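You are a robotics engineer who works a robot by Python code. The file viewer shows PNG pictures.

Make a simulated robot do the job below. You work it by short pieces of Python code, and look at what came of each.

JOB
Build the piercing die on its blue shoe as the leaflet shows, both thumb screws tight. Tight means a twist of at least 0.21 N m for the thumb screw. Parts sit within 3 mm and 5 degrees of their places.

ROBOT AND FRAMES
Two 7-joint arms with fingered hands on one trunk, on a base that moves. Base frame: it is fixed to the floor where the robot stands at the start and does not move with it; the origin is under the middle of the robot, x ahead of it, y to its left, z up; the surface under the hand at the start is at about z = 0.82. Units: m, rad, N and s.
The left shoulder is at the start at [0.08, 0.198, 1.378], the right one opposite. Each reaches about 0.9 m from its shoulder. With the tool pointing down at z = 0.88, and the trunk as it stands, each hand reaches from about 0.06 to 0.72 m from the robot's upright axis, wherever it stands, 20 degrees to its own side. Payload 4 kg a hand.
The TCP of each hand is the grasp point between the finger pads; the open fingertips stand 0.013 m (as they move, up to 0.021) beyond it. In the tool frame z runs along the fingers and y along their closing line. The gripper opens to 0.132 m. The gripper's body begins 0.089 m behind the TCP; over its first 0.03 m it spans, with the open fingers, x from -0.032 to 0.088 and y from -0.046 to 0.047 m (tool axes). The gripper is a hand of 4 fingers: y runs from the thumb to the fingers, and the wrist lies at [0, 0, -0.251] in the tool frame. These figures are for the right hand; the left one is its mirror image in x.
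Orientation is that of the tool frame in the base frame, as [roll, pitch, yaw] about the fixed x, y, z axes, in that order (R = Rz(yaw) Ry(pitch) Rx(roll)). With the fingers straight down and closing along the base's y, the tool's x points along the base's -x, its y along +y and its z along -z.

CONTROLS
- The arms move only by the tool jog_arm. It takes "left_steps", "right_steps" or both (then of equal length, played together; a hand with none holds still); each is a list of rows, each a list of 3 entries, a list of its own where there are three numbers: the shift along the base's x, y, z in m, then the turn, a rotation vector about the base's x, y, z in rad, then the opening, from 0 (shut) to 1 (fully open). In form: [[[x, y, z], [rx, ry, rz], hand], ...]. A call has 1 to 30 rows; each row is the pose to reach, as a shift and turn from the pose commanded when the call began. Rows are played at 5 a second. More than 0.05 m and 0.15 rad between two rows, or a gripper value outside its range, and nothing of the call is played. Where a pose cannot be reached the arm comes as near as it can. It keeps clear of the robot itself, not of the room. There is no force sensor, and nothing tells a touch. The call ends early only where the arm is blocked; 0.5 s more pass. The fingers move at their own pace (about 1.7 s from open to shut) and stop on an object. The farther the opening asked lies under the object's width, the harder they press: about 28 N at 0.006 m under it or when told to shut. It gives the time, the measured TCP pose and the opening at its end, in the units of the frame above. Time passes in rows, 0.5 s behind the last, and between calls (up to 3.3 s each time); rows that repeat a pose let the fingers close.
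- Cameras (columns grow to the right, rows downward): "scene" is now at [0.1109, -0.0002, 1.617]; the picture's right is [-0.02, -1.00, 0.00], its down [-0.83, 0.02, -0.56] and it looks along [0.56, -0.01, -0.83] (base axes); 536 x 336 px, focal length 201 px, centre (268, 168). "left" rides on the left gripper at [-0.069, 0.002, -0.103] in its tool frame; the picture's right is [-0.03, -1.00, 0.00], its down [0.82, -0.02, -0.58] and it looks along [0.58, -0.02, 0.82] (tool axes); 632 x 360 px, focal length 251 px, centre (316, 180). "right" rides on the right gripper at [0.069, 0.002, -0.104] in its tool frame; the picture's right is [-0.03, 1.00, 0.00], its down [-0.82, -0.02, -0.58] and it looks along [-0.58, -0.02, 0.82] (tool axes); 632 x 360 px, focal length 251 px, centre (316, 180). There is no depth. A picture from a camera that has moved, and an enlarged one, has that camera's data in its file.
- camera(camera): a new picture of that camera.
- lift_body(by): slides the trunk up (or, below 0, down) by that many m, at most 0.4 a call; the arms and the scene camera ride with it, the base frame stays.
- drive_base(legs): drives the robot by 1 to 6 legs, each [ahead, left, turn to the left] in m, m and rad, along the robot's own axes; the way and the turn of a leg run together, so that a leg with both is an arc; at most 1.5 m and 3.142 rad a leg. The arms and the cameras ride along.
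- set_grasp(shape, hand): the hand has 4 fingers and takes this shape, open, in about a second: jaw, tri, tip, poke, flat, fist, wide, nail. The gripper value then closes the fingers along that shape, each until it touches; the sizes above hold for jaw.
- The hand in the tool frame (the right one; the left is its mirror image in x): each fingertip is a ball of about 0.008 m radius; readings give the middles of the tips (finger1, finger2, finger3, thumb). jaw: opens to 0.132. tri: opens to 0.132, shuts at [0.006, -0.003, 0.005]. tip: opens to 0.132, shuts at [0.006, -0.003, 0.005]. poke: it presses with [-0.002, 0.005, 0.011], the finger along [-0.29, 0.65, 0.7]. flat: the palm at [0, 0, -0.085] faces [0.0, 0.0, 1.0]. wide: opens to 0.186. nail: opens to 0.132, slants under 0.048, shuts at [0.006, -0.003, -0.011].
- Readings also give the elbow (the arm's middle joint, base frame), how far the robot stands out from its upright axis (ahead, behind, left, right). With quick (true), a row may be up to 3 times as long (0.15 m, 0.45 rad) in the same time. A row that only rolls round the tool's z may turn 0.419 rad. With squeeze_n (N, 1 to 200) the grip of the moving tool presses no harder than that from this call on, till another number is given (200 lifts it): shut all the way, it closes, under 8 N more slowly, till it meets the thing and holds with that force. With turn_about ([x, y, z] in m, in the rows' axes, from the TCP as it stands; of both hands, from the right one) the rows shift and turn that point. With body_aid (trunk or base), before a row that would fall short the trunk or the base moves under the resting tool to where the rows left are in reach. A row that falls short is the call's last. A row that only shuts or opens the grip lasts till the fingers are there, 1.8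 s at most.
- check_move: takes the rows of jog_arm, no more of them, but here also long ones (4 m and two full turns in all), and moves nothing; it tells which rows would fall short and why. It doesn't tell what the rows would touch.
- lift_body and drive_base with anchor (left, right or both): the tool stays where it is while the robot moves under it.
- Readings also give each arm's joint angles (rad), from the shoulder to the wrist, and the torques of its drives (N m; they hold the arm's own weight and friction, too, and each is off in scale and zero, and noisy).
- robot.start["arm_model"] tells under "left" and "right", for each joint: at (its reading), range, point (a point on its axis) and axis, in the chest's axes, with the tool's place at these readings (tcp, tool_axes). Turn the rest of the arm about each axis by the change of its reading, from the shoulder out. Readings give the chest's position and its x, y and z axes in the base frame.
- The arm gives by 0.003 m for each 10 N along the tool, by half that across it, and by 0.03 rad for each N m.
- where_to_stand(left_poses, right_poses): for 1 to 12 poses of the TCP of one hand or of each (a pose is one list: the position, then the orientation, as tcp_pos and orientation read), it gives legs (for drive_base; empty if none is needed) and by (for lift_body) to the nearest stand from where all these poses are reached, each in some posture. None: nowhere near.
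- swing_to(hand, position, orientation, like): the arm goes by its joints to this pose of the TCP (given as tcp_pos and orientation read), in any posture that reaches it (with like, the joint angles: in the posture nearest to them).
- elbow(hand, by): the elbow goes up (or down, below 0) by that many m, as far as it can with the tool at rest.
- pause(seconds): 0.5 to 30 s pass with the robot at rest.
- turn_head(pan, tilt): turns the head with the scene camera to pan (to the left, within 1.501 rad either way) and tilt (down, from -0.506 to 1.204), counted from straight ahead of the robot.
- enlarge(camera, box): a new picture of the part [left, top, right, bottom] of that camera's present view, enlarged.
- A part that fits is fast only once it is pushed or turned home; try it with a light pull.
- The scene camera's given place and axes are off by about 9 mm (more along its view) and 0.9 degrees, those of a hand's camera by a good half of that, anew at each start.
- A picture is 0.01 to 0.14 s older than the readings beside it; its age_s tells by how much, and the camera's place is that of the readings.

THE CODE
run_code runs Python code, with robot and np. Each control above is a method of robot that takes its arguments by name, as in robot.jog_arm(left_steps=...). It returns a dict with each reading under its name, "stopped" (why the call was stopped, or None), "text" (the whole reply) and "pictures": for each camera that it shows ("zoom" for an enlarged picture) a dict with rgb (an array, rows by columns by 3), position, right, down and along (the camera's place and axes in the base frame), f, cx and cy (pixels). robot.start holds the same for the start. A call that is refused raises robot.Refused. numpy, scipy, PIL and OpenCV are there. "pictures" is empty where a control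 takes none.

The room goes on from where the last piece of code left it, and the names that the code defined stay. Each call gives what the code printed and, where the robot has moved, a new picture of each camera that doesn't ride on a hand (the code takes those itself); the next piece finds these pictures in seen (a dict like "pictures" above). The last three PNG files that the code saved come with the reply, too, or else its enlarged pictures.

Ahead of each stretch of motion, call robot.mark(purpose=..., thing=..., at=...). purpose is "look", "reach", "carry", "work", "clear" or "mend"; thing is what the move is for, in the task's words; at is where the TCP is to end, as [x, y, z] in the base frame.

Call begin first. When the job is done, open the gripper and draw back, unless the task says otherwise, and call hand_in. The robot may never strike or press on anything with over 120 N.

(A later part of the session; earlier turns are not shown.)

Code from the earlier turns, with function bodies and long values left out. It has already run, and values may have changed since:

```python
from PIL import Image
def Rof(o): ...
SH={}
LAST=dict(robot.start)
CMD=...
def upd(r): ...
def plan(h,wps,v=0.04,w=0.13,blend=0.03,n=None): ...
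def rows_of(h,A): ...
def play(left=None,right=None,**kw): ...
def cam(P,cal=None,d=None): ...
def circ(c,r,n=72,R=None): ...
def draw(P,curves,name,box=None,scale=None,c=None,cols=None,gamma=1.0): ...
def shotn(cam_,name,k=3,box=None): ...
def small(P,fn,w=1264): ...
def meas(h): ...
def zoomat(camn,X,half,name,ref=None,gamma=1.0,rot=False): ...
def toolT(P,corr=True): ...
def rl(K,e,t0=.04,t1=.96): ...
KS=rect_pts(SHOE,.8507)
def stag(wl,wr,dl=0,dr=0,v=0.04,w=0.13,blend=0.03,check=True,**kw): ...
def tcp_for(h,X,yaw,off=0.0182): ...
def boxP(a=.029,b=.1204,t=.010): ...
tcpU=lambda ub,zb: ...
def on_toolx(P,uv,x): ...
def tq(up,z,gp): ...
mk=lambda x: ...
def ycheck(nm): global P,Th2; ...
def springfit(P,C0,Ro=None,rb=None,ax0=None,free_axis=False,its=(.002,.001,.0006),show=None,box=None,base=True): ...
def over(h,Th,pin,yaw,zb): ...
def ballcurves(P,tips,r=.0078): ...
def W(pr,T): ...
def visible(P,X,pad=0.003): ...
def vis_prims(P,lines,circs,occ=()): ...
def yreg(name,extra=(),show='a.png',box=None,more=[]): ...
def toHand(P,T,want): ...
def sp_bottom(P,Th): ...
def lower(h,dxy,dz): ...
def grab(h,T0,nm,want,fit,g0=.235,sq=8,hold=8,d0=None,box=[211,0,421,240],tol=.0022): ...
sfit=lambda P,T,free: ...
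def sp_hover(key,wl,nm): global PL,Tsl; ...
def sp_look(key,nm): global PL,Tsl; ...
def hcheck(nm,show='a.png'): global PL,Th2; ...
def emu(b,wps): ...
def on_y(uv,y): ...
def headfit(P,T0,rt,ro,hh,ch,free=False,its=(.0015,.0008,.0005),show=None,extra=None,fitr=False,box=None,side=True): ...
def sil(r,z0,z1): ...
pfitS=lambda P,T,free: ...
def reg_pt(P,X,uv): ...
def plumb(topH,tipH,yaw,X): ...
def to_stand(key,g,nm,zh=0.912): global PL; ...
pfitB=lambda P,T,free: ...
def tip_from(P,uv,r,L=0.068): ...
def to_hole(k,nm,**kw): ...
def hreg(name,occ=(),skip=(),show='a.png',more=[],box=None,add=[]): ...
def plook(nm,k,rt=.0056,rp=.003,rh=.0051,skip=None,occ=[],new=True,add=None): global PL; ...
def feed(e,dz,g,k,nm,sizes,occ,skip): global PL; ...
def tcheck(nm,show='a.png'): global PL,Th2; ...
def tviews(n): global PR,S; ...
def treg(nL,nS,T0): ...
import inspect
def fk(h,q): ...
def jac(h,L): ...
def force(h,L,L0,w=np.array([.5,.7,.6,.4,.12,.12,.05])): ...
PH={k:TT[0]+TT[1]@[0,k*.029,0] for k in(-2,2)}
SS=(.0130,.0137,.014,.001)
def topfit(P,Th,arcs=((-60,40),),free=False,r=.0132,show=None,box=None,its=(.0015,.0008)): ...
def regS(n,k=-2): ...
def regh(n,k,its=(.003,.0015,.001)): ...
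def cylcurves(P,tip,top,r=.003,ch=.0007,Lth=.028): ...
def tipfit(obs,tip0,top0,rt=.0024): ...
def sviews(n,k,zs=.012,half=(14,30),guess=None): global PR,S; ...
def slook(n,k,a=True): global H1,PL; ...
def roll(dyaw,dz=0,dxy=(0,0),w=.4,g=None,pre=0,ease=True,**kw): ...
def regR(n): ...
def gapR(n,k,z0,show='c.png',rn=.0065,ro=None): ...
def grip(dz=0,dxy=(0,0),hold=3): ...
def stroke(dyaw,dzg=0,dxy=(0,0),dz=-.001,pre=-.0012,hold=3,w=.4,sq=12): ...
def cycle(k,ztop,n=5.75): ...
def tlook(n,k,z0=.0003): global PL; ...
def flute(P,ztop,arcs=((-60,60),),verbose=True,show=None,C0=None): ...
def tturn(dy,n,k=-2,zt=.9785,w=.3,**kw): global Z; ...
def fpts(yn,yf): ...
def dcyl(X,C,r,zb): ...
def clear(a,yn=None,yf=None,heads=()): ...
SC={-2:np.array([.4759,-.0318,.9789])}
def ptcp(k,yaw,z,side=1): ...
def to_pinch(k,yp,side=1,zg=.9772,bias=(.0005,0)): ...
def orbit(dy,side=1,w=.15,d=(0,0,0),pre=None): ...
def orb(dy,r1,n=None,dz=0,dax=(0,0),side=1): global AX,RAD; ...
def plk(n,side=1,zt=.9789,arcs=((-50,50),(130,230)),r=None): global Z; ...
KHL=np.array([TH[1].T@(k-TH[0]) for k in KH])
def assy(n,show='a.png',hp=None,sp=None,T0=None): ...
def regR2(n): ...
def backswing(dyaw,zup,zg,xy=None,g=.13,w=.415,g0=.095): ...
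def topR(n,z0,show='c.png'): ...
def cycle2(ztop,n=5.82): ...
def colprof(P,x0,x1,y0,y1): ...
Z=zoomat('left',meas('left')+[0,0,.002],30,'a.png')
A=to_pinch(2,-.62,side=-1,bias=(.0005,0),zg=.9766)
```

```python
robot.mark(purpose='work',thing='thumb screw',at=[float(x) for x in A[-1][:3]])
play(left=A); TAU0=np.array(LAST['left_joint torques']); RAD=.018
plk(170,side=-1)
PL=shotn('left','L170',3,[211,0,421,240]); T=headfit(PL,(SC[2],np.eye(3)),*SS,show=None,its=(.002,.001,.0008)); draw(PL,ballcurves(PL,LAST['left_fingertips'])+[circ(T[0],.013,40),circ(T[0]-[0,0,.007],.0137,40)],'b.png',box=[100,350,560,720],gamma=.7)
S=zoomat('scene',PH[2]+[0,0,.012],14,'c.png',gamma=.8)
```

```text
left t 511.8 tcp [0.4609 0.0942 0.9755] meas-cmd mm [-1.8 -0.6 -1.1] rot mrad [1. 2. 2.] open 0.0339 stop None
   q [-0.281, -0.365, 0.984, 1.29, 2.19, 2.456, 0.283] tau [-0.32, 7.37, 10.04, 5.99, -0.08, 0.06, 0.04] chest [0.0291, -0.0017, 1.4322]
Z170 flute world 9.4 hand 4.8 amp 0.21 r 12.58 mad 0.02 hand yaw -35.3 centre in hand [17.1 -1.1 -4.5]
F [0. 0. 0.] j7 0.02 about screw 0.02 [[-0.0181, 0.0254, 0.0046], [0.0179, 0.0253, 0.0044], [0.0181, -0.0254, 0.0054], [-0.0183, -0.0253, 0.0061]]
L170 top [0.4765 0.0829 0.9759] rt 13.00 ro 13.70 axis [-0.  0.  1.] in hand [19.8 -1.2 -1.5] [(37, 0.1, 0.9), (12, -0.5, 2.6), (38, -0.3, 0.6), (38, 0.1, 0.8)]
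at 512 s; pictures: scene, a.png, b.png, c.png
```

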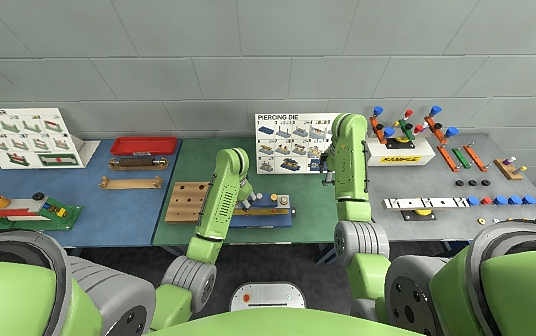

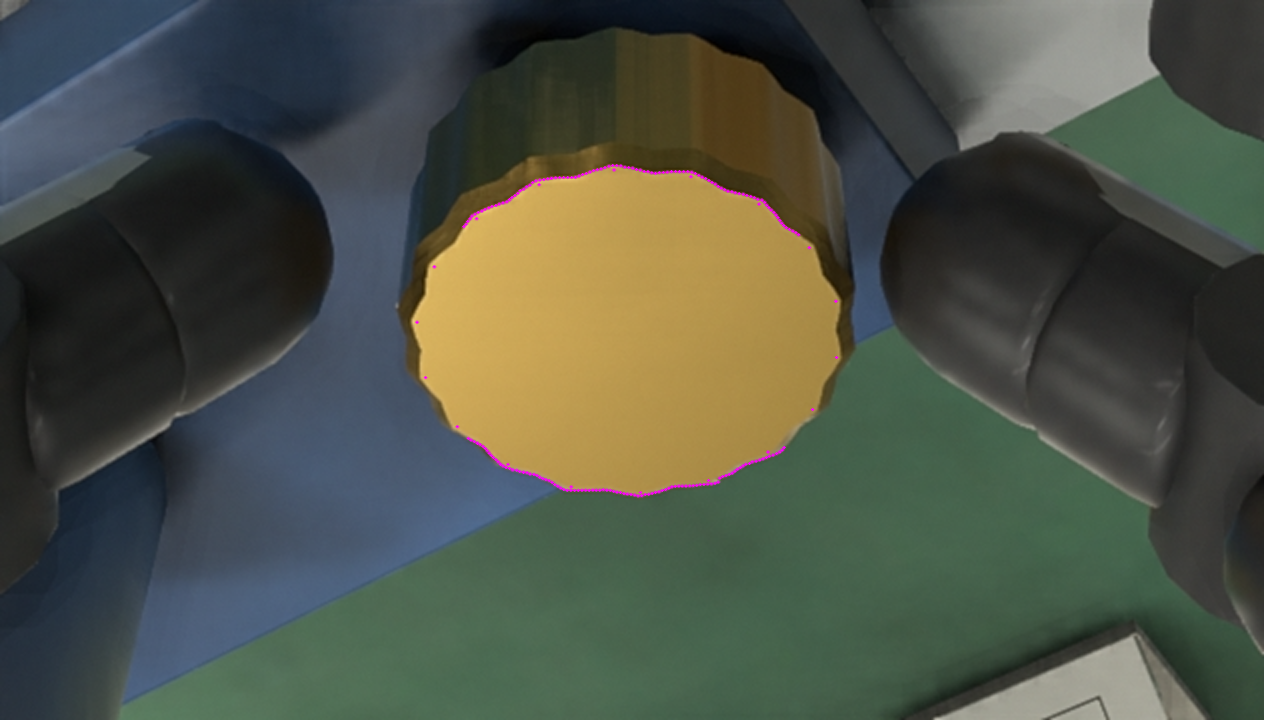

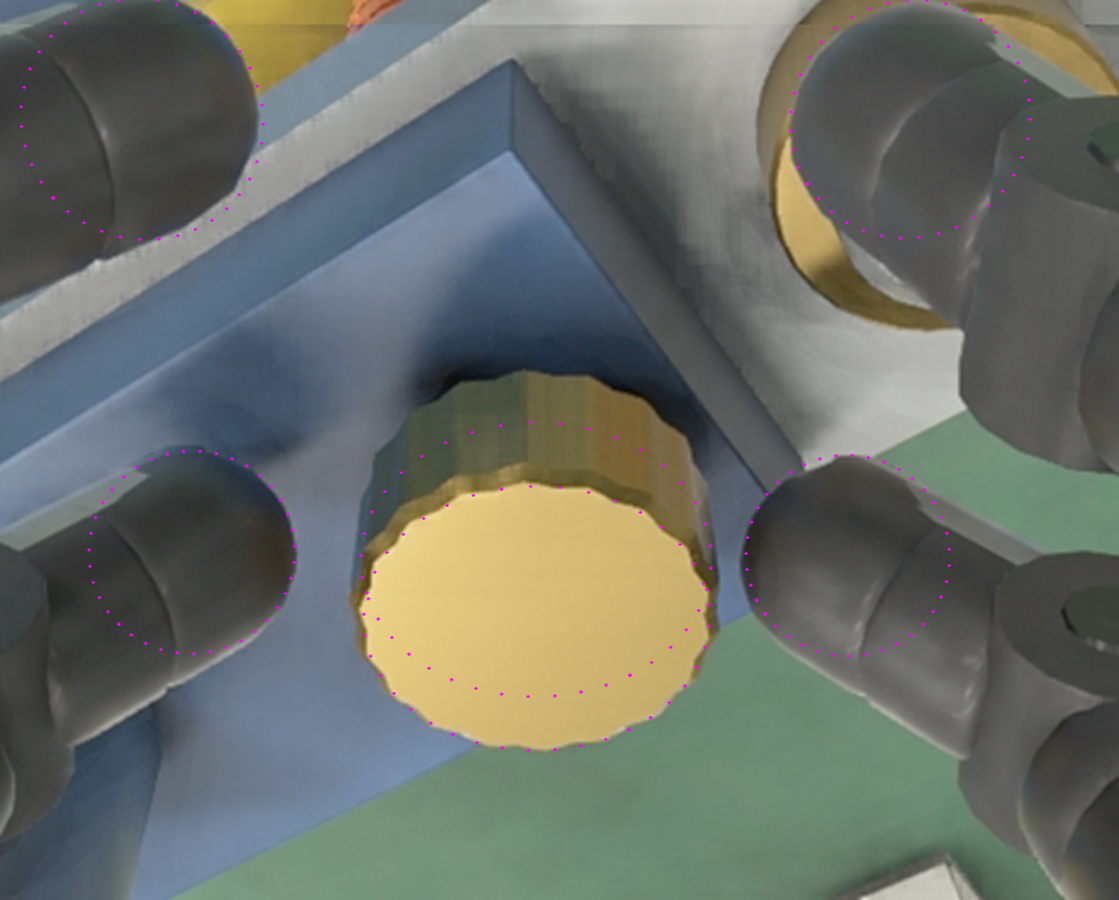

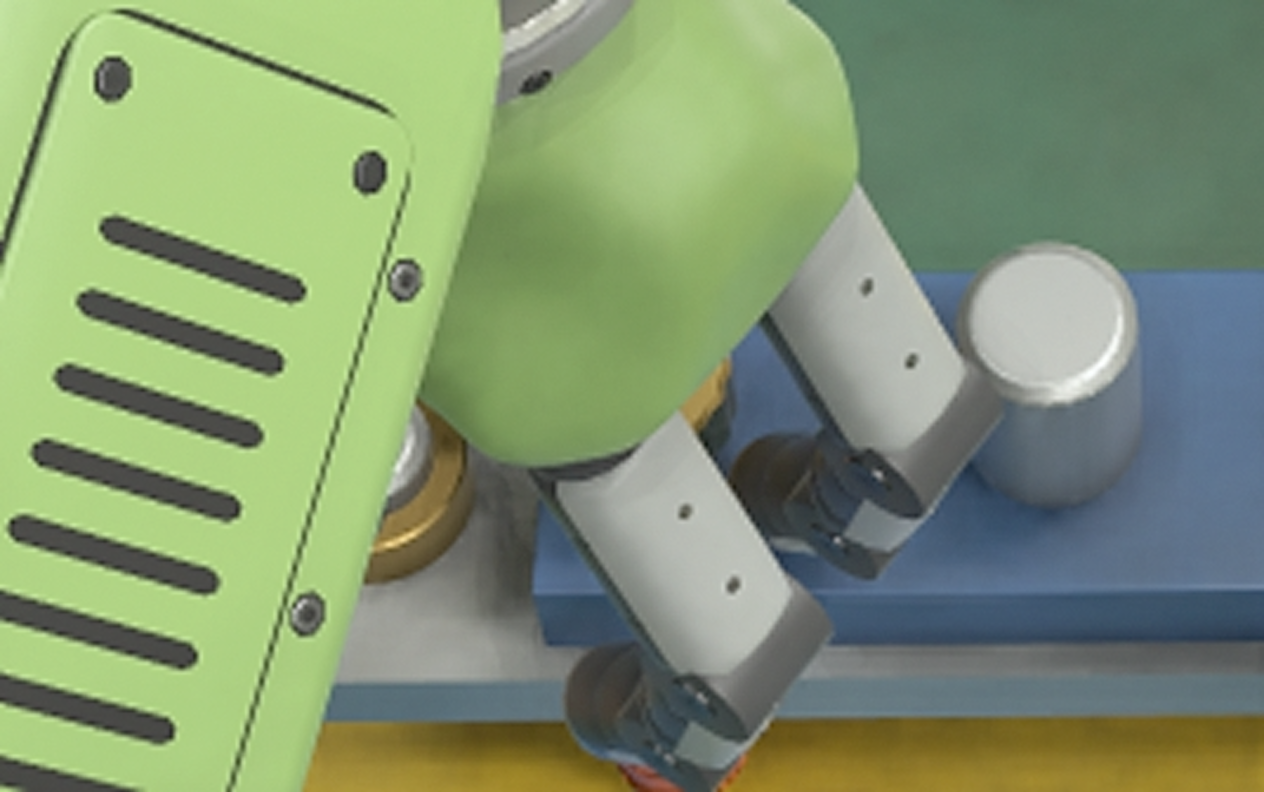

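```python
c=CMD['left']; e=np.array([np.cos(c['yaw']),np.sin(c['yaw'])]); ep=np.array([-e[1],e[0]]); d=e*.0006+ep*.0006
play(left=orbit(-.28,side=-1,pre=grip(0,d,hold=7)),squeeze_n=200); plk(171,side=-1)
```

```text
left t 515.5 tcp [0.4661 0.0976 0.9758] meas-cmd mm [-0.8 -0.9 -0.8] rot mrad [ 3. -0.  2.] open 0.0031 stop None
   q [-0.267, -0.372, 1.025, 1.241, 2.211, 2.424, 0.012] tau [0.43, 7.04, 11.17, 5.91, -0.56, -0.39, -0.21] chest [0.0303, -0.0028, 1.4324]
Z171 flute world 18.4 hand 9.8 amp 0.20 r 12.63 mad 0.02 hand yaw -51.4 centre in hand [15.6  0.2 -4. ]
F [1.  1.9 0.3] j7 -0.23 about screw -0.27 [[-0.0181, 0.0069, 0.0057], [0.0173, 0.0181, 0.0038], [0.0179, -0.0182, 0.0046], [-0.0179, -0.0019, 0.0049]]
at 515 s; pictures: scene, a.png
```

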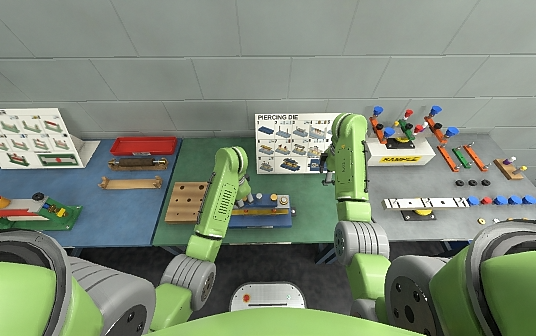

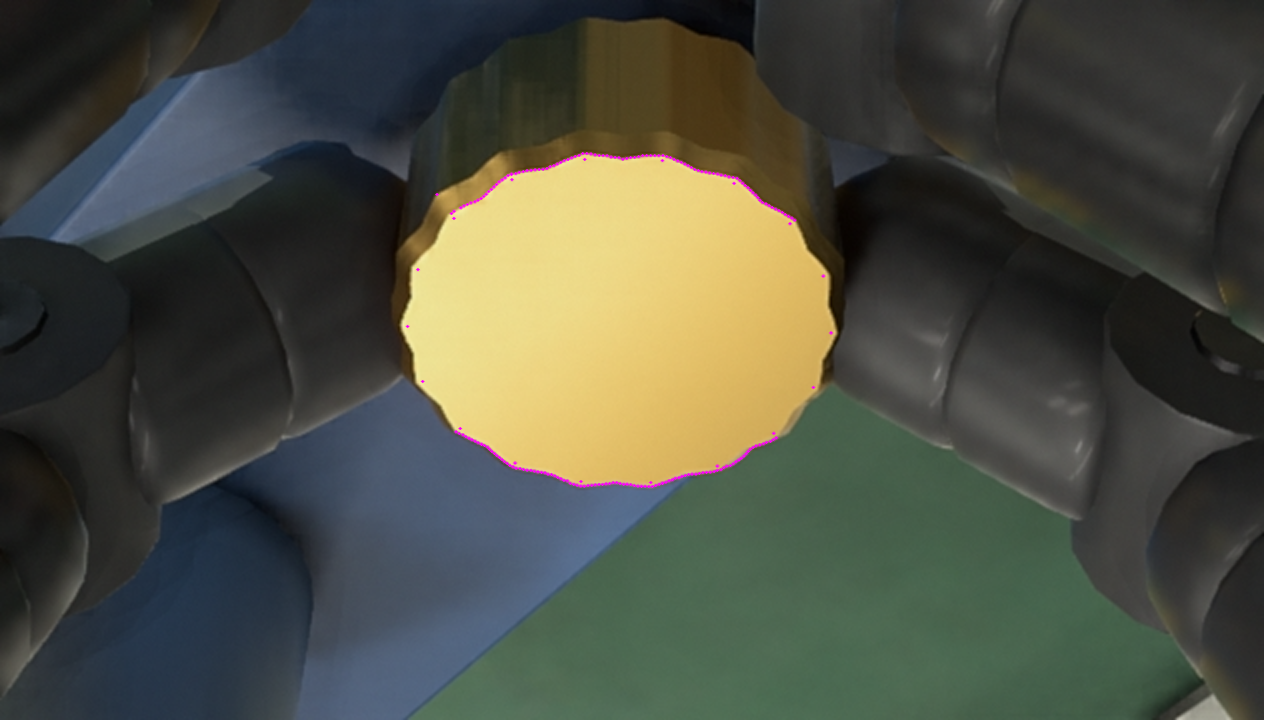

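```python
c=CMD['left']; play(left=np.array([np.r_[c['p'],c['yaw']-.41,0.0]])); plk(172,side=-1)
def assy2(n,show='b.png'):
    return assy(n,show,hp=[('l',KHL[0],KHL[1],.3,.97),('l',KHL[1],KHL[2],.04,.96),('l',KHL[2],KHL[3],.01,.15)],sp=[rl(KS,3,.04,.96),rl(KS,2,.3,.97)])
src=inspect.getsource(assy).replace('its=(.005,.003,.0015,.001)','its=(.0025,.0015,.001)'); exec(src)
Tn=assy2('S172')
```

```text
left t 516.1 tcp [0.4694 0.1013 0.9767] meas-cmd mm [2.5 2.8 0.1] rot mrad [ 6. -3. 18.] open 0.0031 stop None
   q [-0.269, -0.421, 1.133, 1.148, 2.253, 2.358, -0.339] tau [-2.35, 5.34, 9.92, 5.64, 1.16, 1.14, -0.37] chest [0.0311, -0.002, 1.4328]
Z172 flute world 7.4 hand 1.4 amp 0.21 r 12.59 mad 0.02 hand yaw -74.0 centre in hand [15.8 -1.4 -3.9]
F [-3.3 -4.4 -0.1] j7 -0.39 about screw -0.31 [[-0.0181, 0.0069, 0.0057], [0.0183, 0.017, 0.0044], [0.0175, -0.0199, 0.0051], [-0.0179, -0.0019, 0.0049]]
reg2 S172 [ 0.   0.  -0.  -0.1  0.   0.4] 0 [(24, -0.0), (26, -0.0)]
obj [0.4755 0.0265 0.9388] rot mrad [   2.9   -1.  3139.4] [(23, -0.1), (30, -0.0), (30, -0.1)]
{'left end': [-0.0, 0.5], 'centre': [-0.5, 0.5], 'right end': [-0.9, 0.5]}
at 516 s; pictures: scene, a.png, b.png
```

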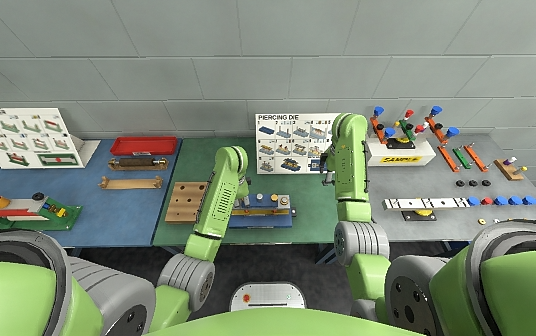

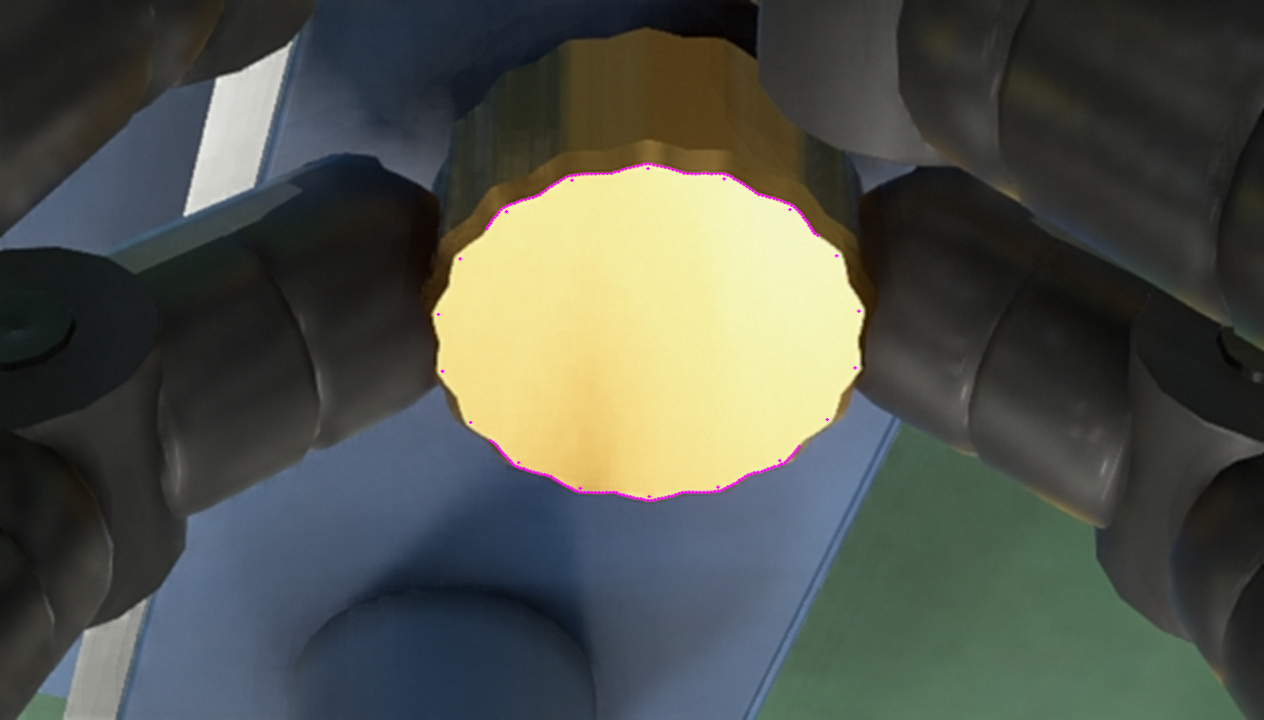

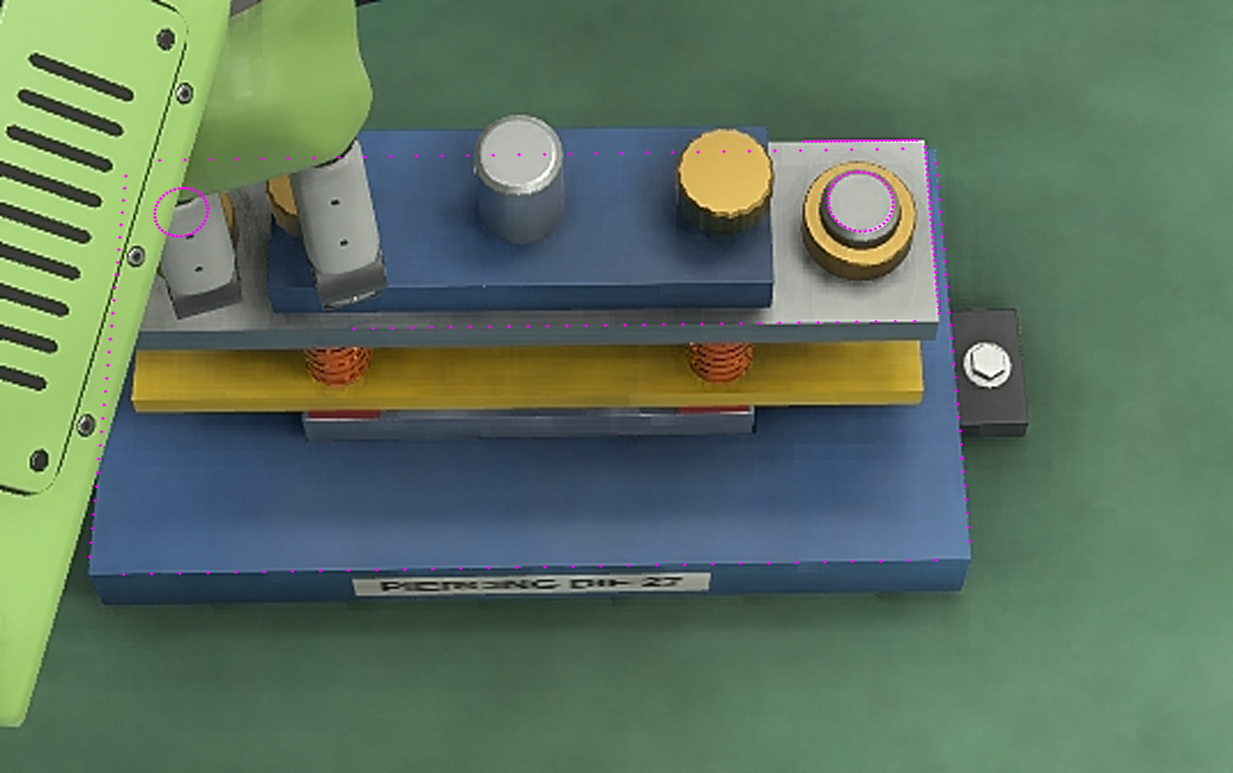

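```python
c=CMD['left']; p1=c['p']+[.0028,.0022,0]
robot.mark(purpose='clear',thing='thumb screw',at=[0.42,0.30,1.05])
A0=np.array([np.r_[c['p']+[.002,.0016,0],c['yaw']+.01,0.0],np.r_[p1,c['yaw']+.01,.3],np.r_[p1,c['yaw']+.01,.32]])
play(left=A0); print(LAST['left_fingertips']); plk(173,side=-1)
f=np.array(LAST['left_fingertips'])
if f[1,1]-f[2,1]>.047:
    c=CMD['left']; wl=[(c['p']+[0,0,.045],None,.4),([0.42,0.30,1.05],-np.pi/2,1.0)]
    stag(wl,[(None,None,0.9)],dr=2,v=0.042,blend=.025)
    Tn=assy('S174','b.png',hp=[('l',KHL[0],KHL[1],.03,.97),('l',KHL[1],KHL[2],.04,.96),('l',KHL[3],KHL[0],.05,.95),('l',KHL[2],KHL[3],.85,.99),('l',KHL[2],KHL[3],.01,.15)],sp=[rl(KS,3,.04,.96),rl(KS,2,.03,.97),rl(KS,1,.5,.97)])
    PR=zoomat('right',PH[-2]+[0,.02,-.02],70,'c.png',gamma=.8)
```

```text
left t 517.6 tcp [0.4675 0.1018 0.9776] meas-cmd mm [-2.2  1.1  1. ] rot mrad [-3. -3.  4.] open 0.0417 stop None
   q [-0.255, -0.419, 1.133, 1.148, 2.262, 2.36, -0.353] tau [-0.26, 7.91, 11.1, 5.61, -0.07, 0.03, 0.05] chest [0.0277, -0.0019, 1.4329]
[[-0.0179, 0.0294, 0.0048], [0.0183, 0.0292, 0.0053], [0.0184, -0.0292, 0.0047], [-0.0183, -0.0298, 0.0042]]
Z173 flute world 8.2 hand 2.5 amp 0.20 r 12.91 mad 0.03 hand yaw -74.3 centre in hand [19.1 -2.3 -0.8]
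F [ 0.3 -0.1  0.4] j7 0.03 about screw 0.02 [[-0.0179, 0.0294, 0.0048], [0.0183, 0.0292, 0.0053], [0.0184, -0.0292, 0.0047], [-0.0183, -0.0298, 0.0042]]
8 ['every row is in reach']
!!! time: 520.1
left_tcp_pos: [0.4346, 0.2443, 1.0461]
left_orientation: [-3.14, -0.005, -1.511]
left_opening: 0.1284
left_shape: tri
left_fingertips: [[-0.0181, 0.0741, 0.006], [0.0181, 0.0754, 0.0043], [0.0185, -0.0748, 0.005], [-0.0179, -0.0729, 0.0047]]
left_joint angles: [0.154, -0.721, 1.527, 1.166, 2.094, 2.588, -1.145]
left_joint torques: [3.37, 4.31, 11.69, 5.5, -0.06, 0.02, -0.01]
left_elbow: [0.1399, 0.2, 1.2098]
right_tcp_pos: [0.5365, -0.239, 1.0303]
right_orientation: [3.141, -0.003, -1.568]
right_opening: 0.1126
right_shape: jaw
right_fingertips: [[0.0182, 0.0662, 0.0052], [-0.0187, 0.0662, 0.0062], [-0.0176, -0.0674, 0.006], [0.0177, -0.0682, 0.0051]]
right_joint angles: [0.089, -0.188, 1.227, 0.897, 2.15, 2.503, -1.082]
right_joint torques: [-0.79, 10.48, 13.23, 7.94, 0.0, 0.2, -0.36]
right_elbow: [0.2385, -0.2131, 1.2072]
left joints allow a turn about the tool's z of: [0.175, -4.363]
right joints allow a turn about the tool's z of: [4.363, -2.094]
trunk travel left (down, up): [-0.837, 0.003]
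robot x, y, heading: [0.0271, -0.0015, -0.003]
stands out: [0.589, 0.275, 0.342, 0.331]
chest position: [0.0288, -0.0022, 1.4285]
chest axes: [[1.0, 0.0004, -0.002], [-0.0004, 1.0, 0.0], [0.002, 0.0, 1.0]]
head pan, tilt: [-0.021, 0.974]
stopped in row 8 (right hand): the arm was blocked; the commanded pose is now the measured one
left t 520.1 tcp [0.4346 0.2443 1.0461] meas-cmd mm [ 14.6 -55.7  -3.9] rot mrad [-5. -2. 60.] open 0.1284 stop stopped in row 8 (right hand): the arm was blocked; the commanded pose is now the measured one
   q [0.154, -0.721, 1.527, 1.166, 2.094, 2.588, -1.145] tau [3.37, 4.31, 11.69, 5.5, -0.06, 0.02, -0.01] chest [0.0288, -0.0022, 1.4285]
right t 520.1 tcp [ 0.5365 -0.239   1.0303] meas-cmd mm [ 1.6  0.4 -0.4] rot mrad [0. 0. 0.] open 0.1126 stop stopped in row 8 (right hand): the arm was blocked; the commanded pose is now the measured one
   q [0.089, -0.188, 1.227, 0.897, 2.15, 2.503, -1.082] tau [-0.79, 10.48, 13.23, 7.94, 0.0, 0.2, -0.36] chest [0.0288, -0.0022, 1.4285]
reg2 S174 [ 0.  -0.  -0.  -0.1  0.   0.1] 0 [(30, -0.0), (29, 0.0), (29, 0.0)]
obj [0.4755 0.0264 0.9387] rot mrad [   2.9   -0.9 3140.3] [(26, -0.1), (30, 0.2), (8, 1.0), (30, -0.0), (30, -0.1)]
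{'left end': [-0.1, 0.4], 'centre': [-0.4, 0.4], 'right end': [-0.8, 0.4]}
at 520 s; pictures: scene, a.png, b.png, c.png
```

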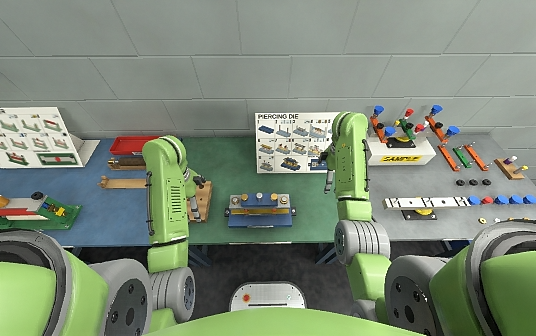

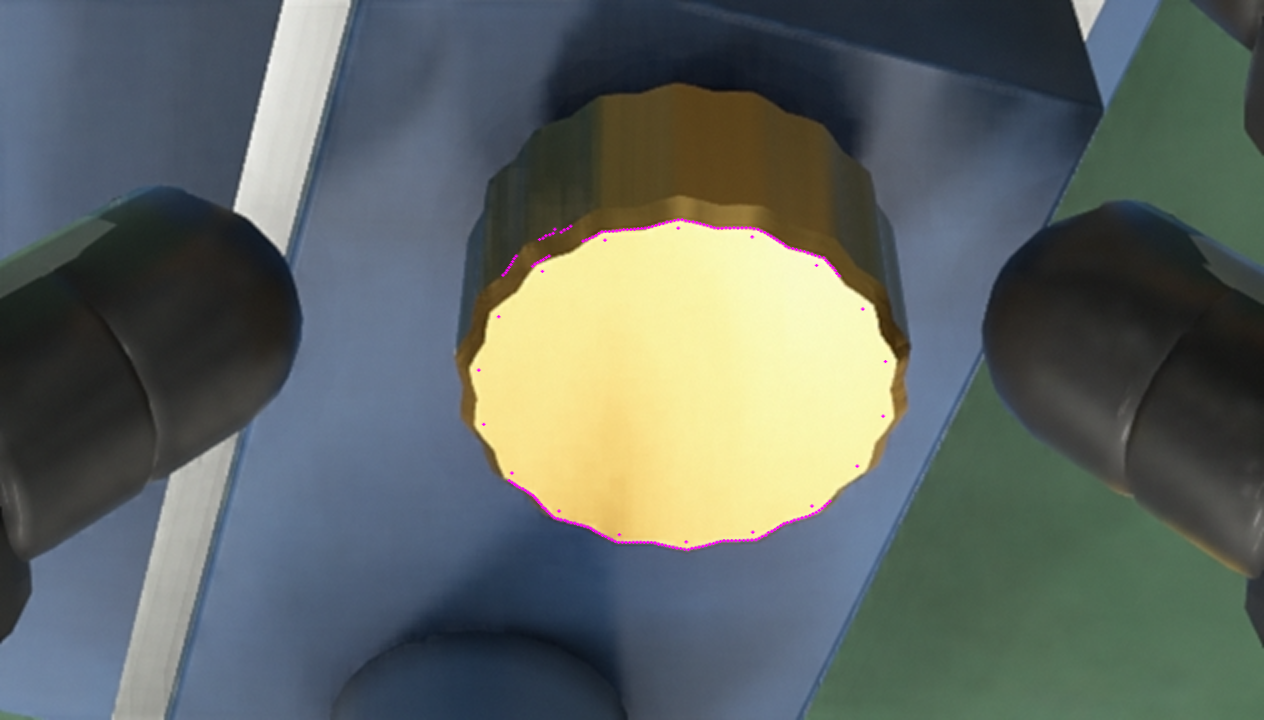

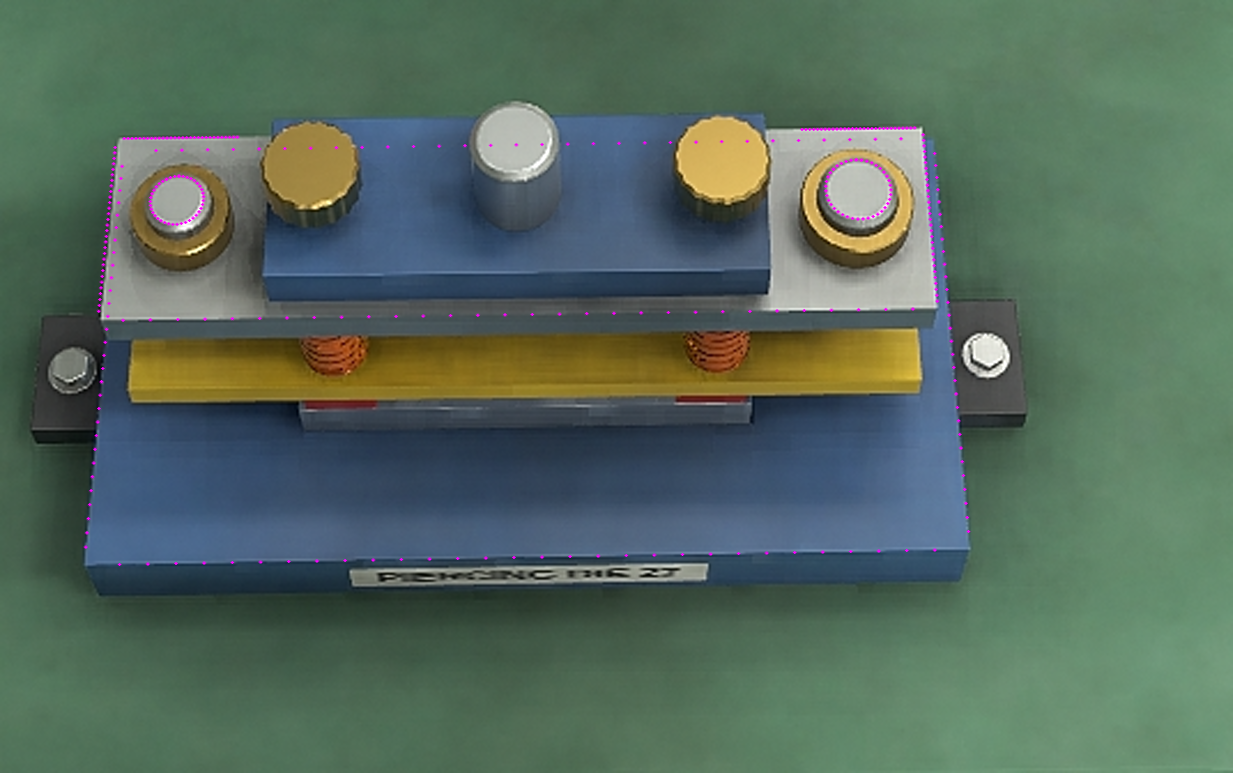

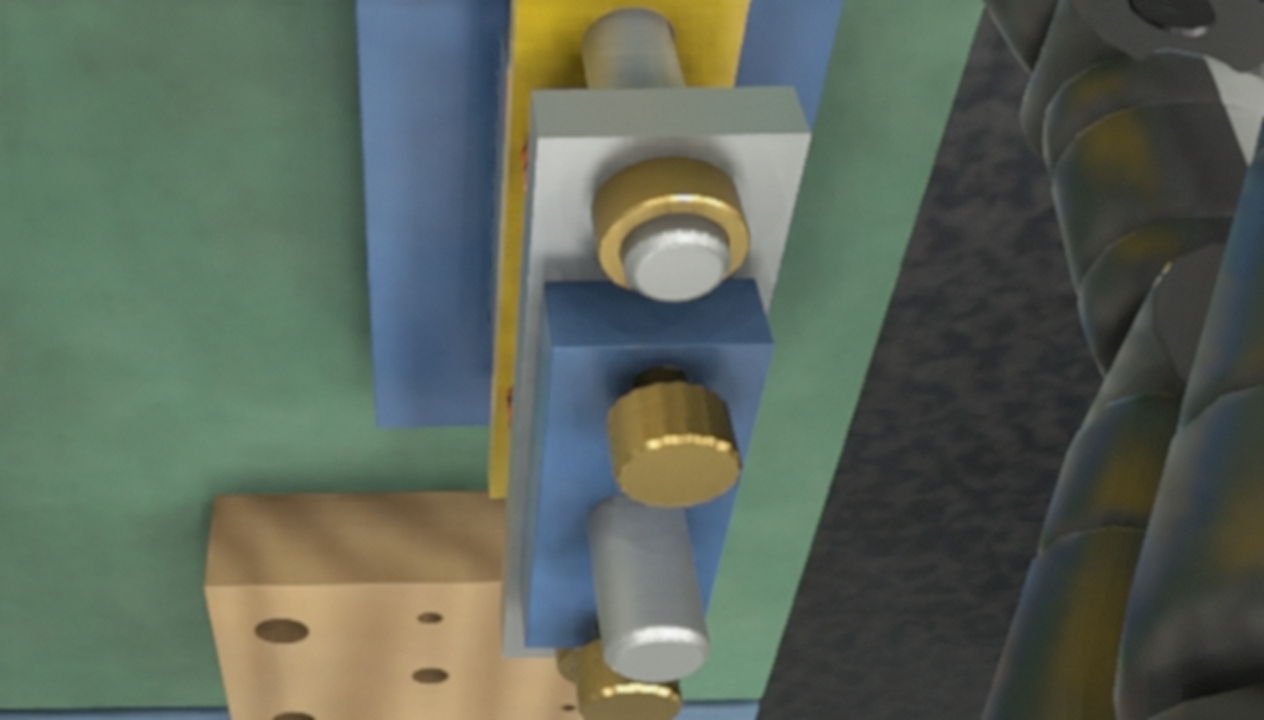

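```python
r=robot.pause(seconds=0.5); upd(r)
for h in('left','right'):
    CMD[h]['p']=meas(h); CMD[h]['R']=Rof(LAST[h+'_orientation']); CMD[h]['yaw']=LAST[h+'_orientation'][2]
    print(h,LAST[h+'_tcp_pos'],LAST[h+'_joint angles'],LAST[h+'_joint torques'],LAST[h+'_elbow'],LAST[h+'_opening'])
print(LAST['chest position'],r['stopped'])
S=shotn('scene','S175',2); small(S,'a.png')
PL=shotn('left','L175',2); small(PL,'b.png')
```

```text
left [0.4344, 0.2442, 1.0459] [0.154, -0.721, 1.527, 1.166, 2.094, 2.588, -1.145] [3.39, 5.85, 11.54, 5.88, 0.0, -0.05, 0.04] [0.1399, 0.2, 1.2098] 0.1318
right [0.5365, -0.239, 1.0303] [0.089, -0.188, 1.227, 0.895, 2.15, 2.503, -1.082] [-0.83, 10.69, 12.97, 7.4, -0.07, 0.17, -0.3] [0.2385, -0.2131, 1.2072] 0.1197
[0.0287, -0.0022, 1.4284] None
at 521 s; pictures: scene, a.png, b.png
```

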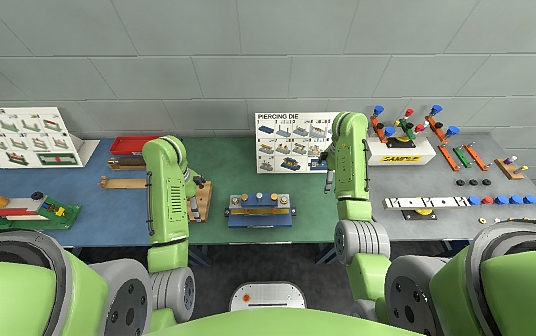

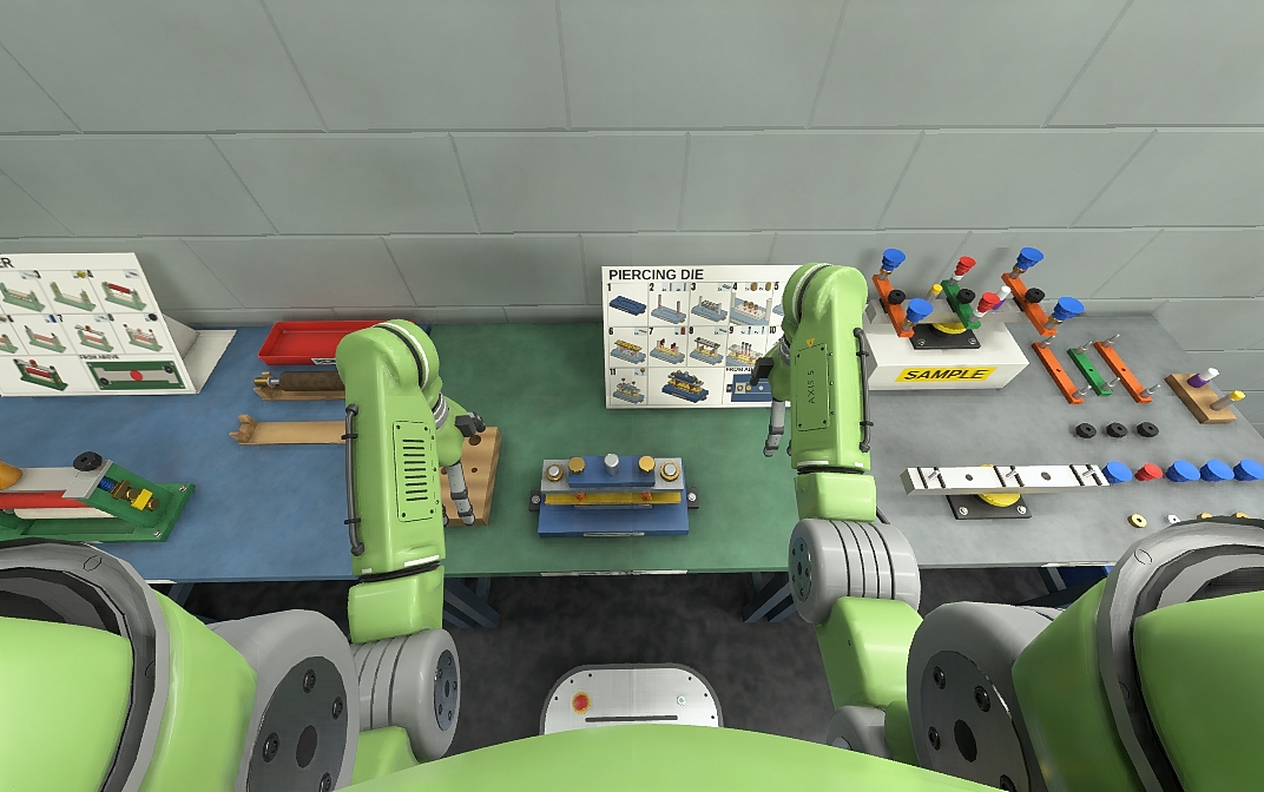

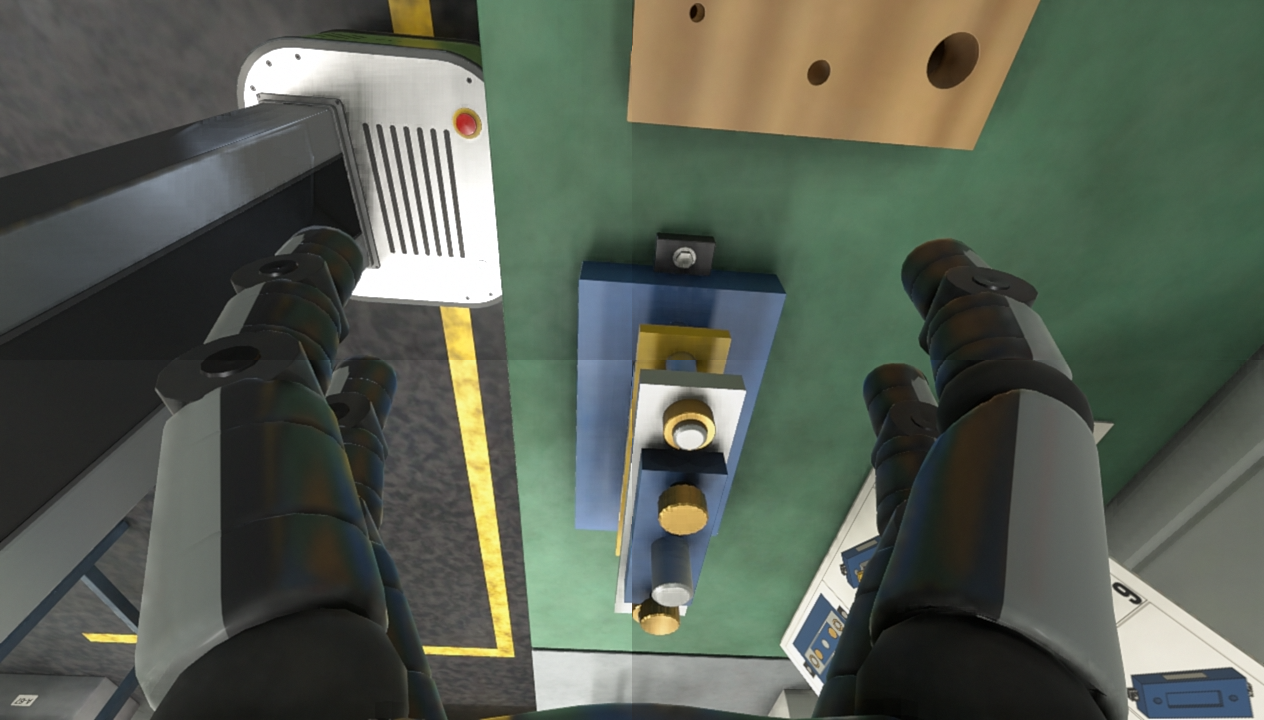

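```python
CMD['left']['g']=1.0; tgt=np.array([0.52,0.236,1.05])
robot.mark(purpose='mend',thing='left arm',at=[float(x) for x in tgt])
A=plan('left',[(CMD['left']['p']+[.02,-.008,.001],None,None),(tgt,None,None)],v=0.03,blend=.01)
t_=robot.check_move(left_steps=rows_of('left',A))['text']; print(t_.split('\n')[0])
play(left=A); print(LAST['left_elbow'])
```

```text
every row is in reach
left t 522.1 tcp [0.5171 0.2349 1.0487] meas-cmd mm [-2.9 -1.1 -1.3] rot mrad [ 1. -0.  0.] open 0.1318 stop None
   q [0.101, -0.297, 1.374, 0.883, 2.11, 2.567, -1.075] tau [0.51, 10.12, 11.54, 5.77, 0.11, -0.13, 0.07] chest [0.0293, -0.0022, 1.4284]
[0.2214, 0.2078, 1.2197]
at 522 s; pictures: scene
```

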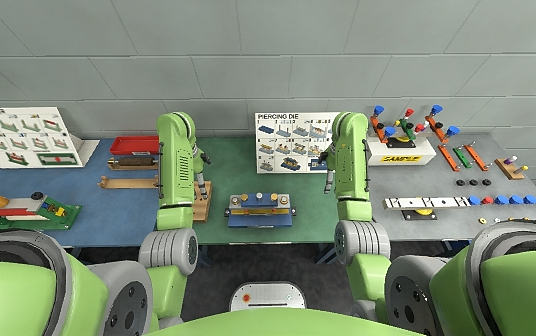

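```python
PL=zoomat('left',PH[2]+[0,-.01,-.012],50,None); PL['name']='L176'; SH['L176']=PL
PR=zoomat('right',PH[-2]+[0,.01,-.012],50,None); PR['name']='R176'; SH['R176']=PR
Image.fromarray(np.hstack([np.rot90(draw(PL,[],None,gamma=.7,box=[150,0,480,360],scale=2)[0],2),np.rot90(draw(PR,[],None,gamma=.7,box=[150,0,480,360],scale=2)[0],2)])).save('a.png')
for h,k in(('left',2),('right',-2)):
    Z=zoomat(h,SC[k],30,None); Z['name']='Zf'+h; c=cam(Z); v=SC[k]-c['position']; t,R=toolT(Z); e=R@[1,0,0]; a=np.degrees(np.arctan2(v[1],v[0])-np.arctan2(e[1],e[0]))
    flute(Z,.9789,arcs=((a-70,a+70),(a+130,a+230)),C0=SC[k]+[-.0005,0,0],show='z_%s.png'%h)
r=robot.enlarge(camera='scene',box=[255,150,335,176+24]); Image.fromarray(r['pictures']['zoom']['rgb']).resize((1072,672),Image.LANCZOS).save('b.png')
Tn=assy('S176','c.png',hp=[('l',KHL[0],KHL[1],.03,.97),('l',KHL[1],KHL[2],.04,.96),('l',KHL[3],KHL[0],.05,.95),('l',KHL[2],KHL[3],.85,.99),('l',KHL[2],KHL[3],.01,.15)],sp=[rl(KS,3,.04,.96),rl(KS,2,.03,.97),rl(KS,1,.5,.97)])
draw(SH['S176'],[],'c.png',scale=2.3); Image.open('a.png').save('a.png')
```

```text
Zfleft flute world 8.2 hand 14.6 amp 0.21 r 12.79 mad 0.03 hand yaw -86.4 centre in hand [148.3  52.   72. ]
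Zfright flute world 4.8 hand 14.6 amp 0.04 r 13.64 mad 0.15 hand yaw -89.8 centre in hand [-203.1   59.8   50.2]
reg2 S176 [-0.  -0.   0.  -0.1 -0.   0.1] 0 [(30, -0.0), (29, 0.0), (30, -0.0)]
obj [0.4756 0.0263 0.9387] rot mrad [   2.7   -0.7 3140.3] [(27, -0.1), (28, 0.4), (15, 0.9), (30, -0.1), (30, -0.1)]
{'left end': [0.0, 0.3], 'centre': [-0.4, 0.3], 'right end': [-0.7, 0.3]}
at 522 s; pictures: b.png, c.png, a.png
```

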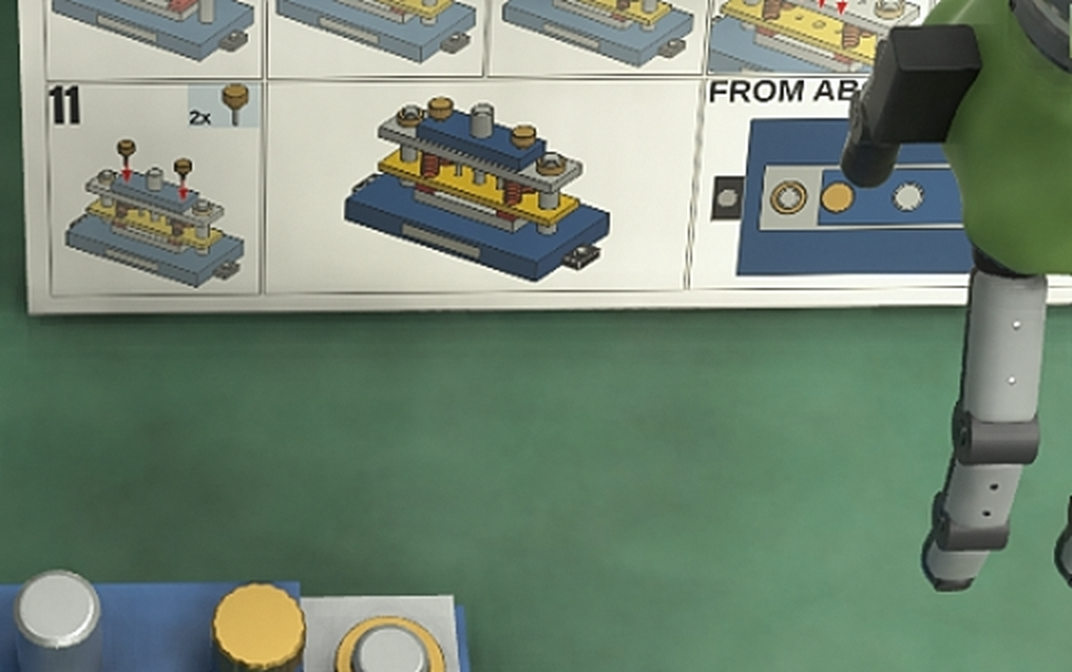

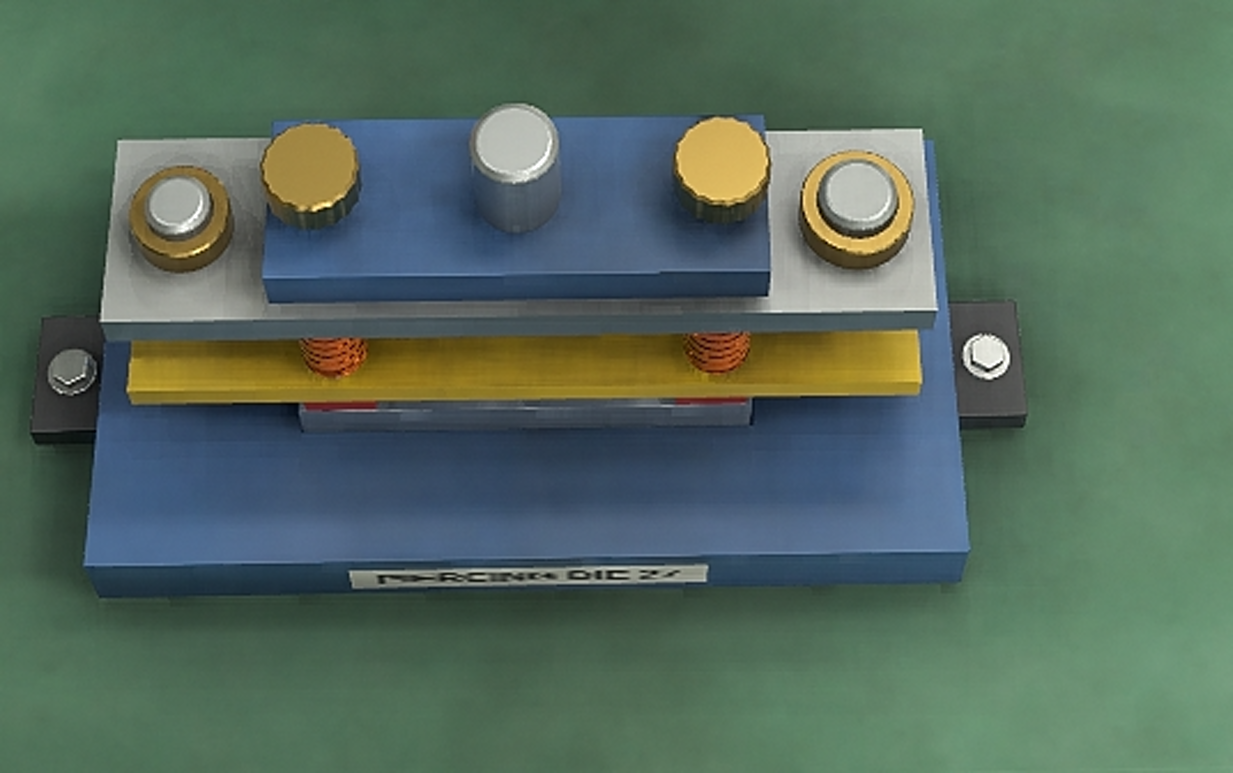

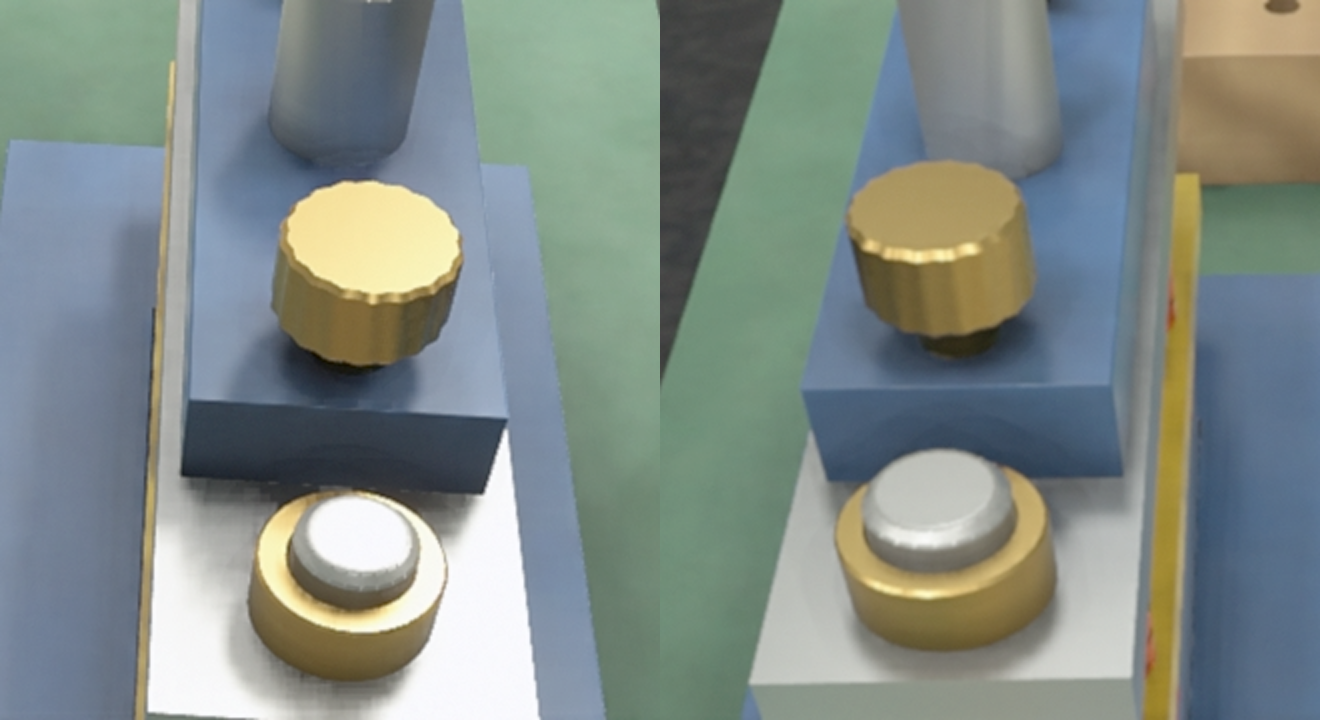

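Request:
hand_in()

```text
Handed in.
```

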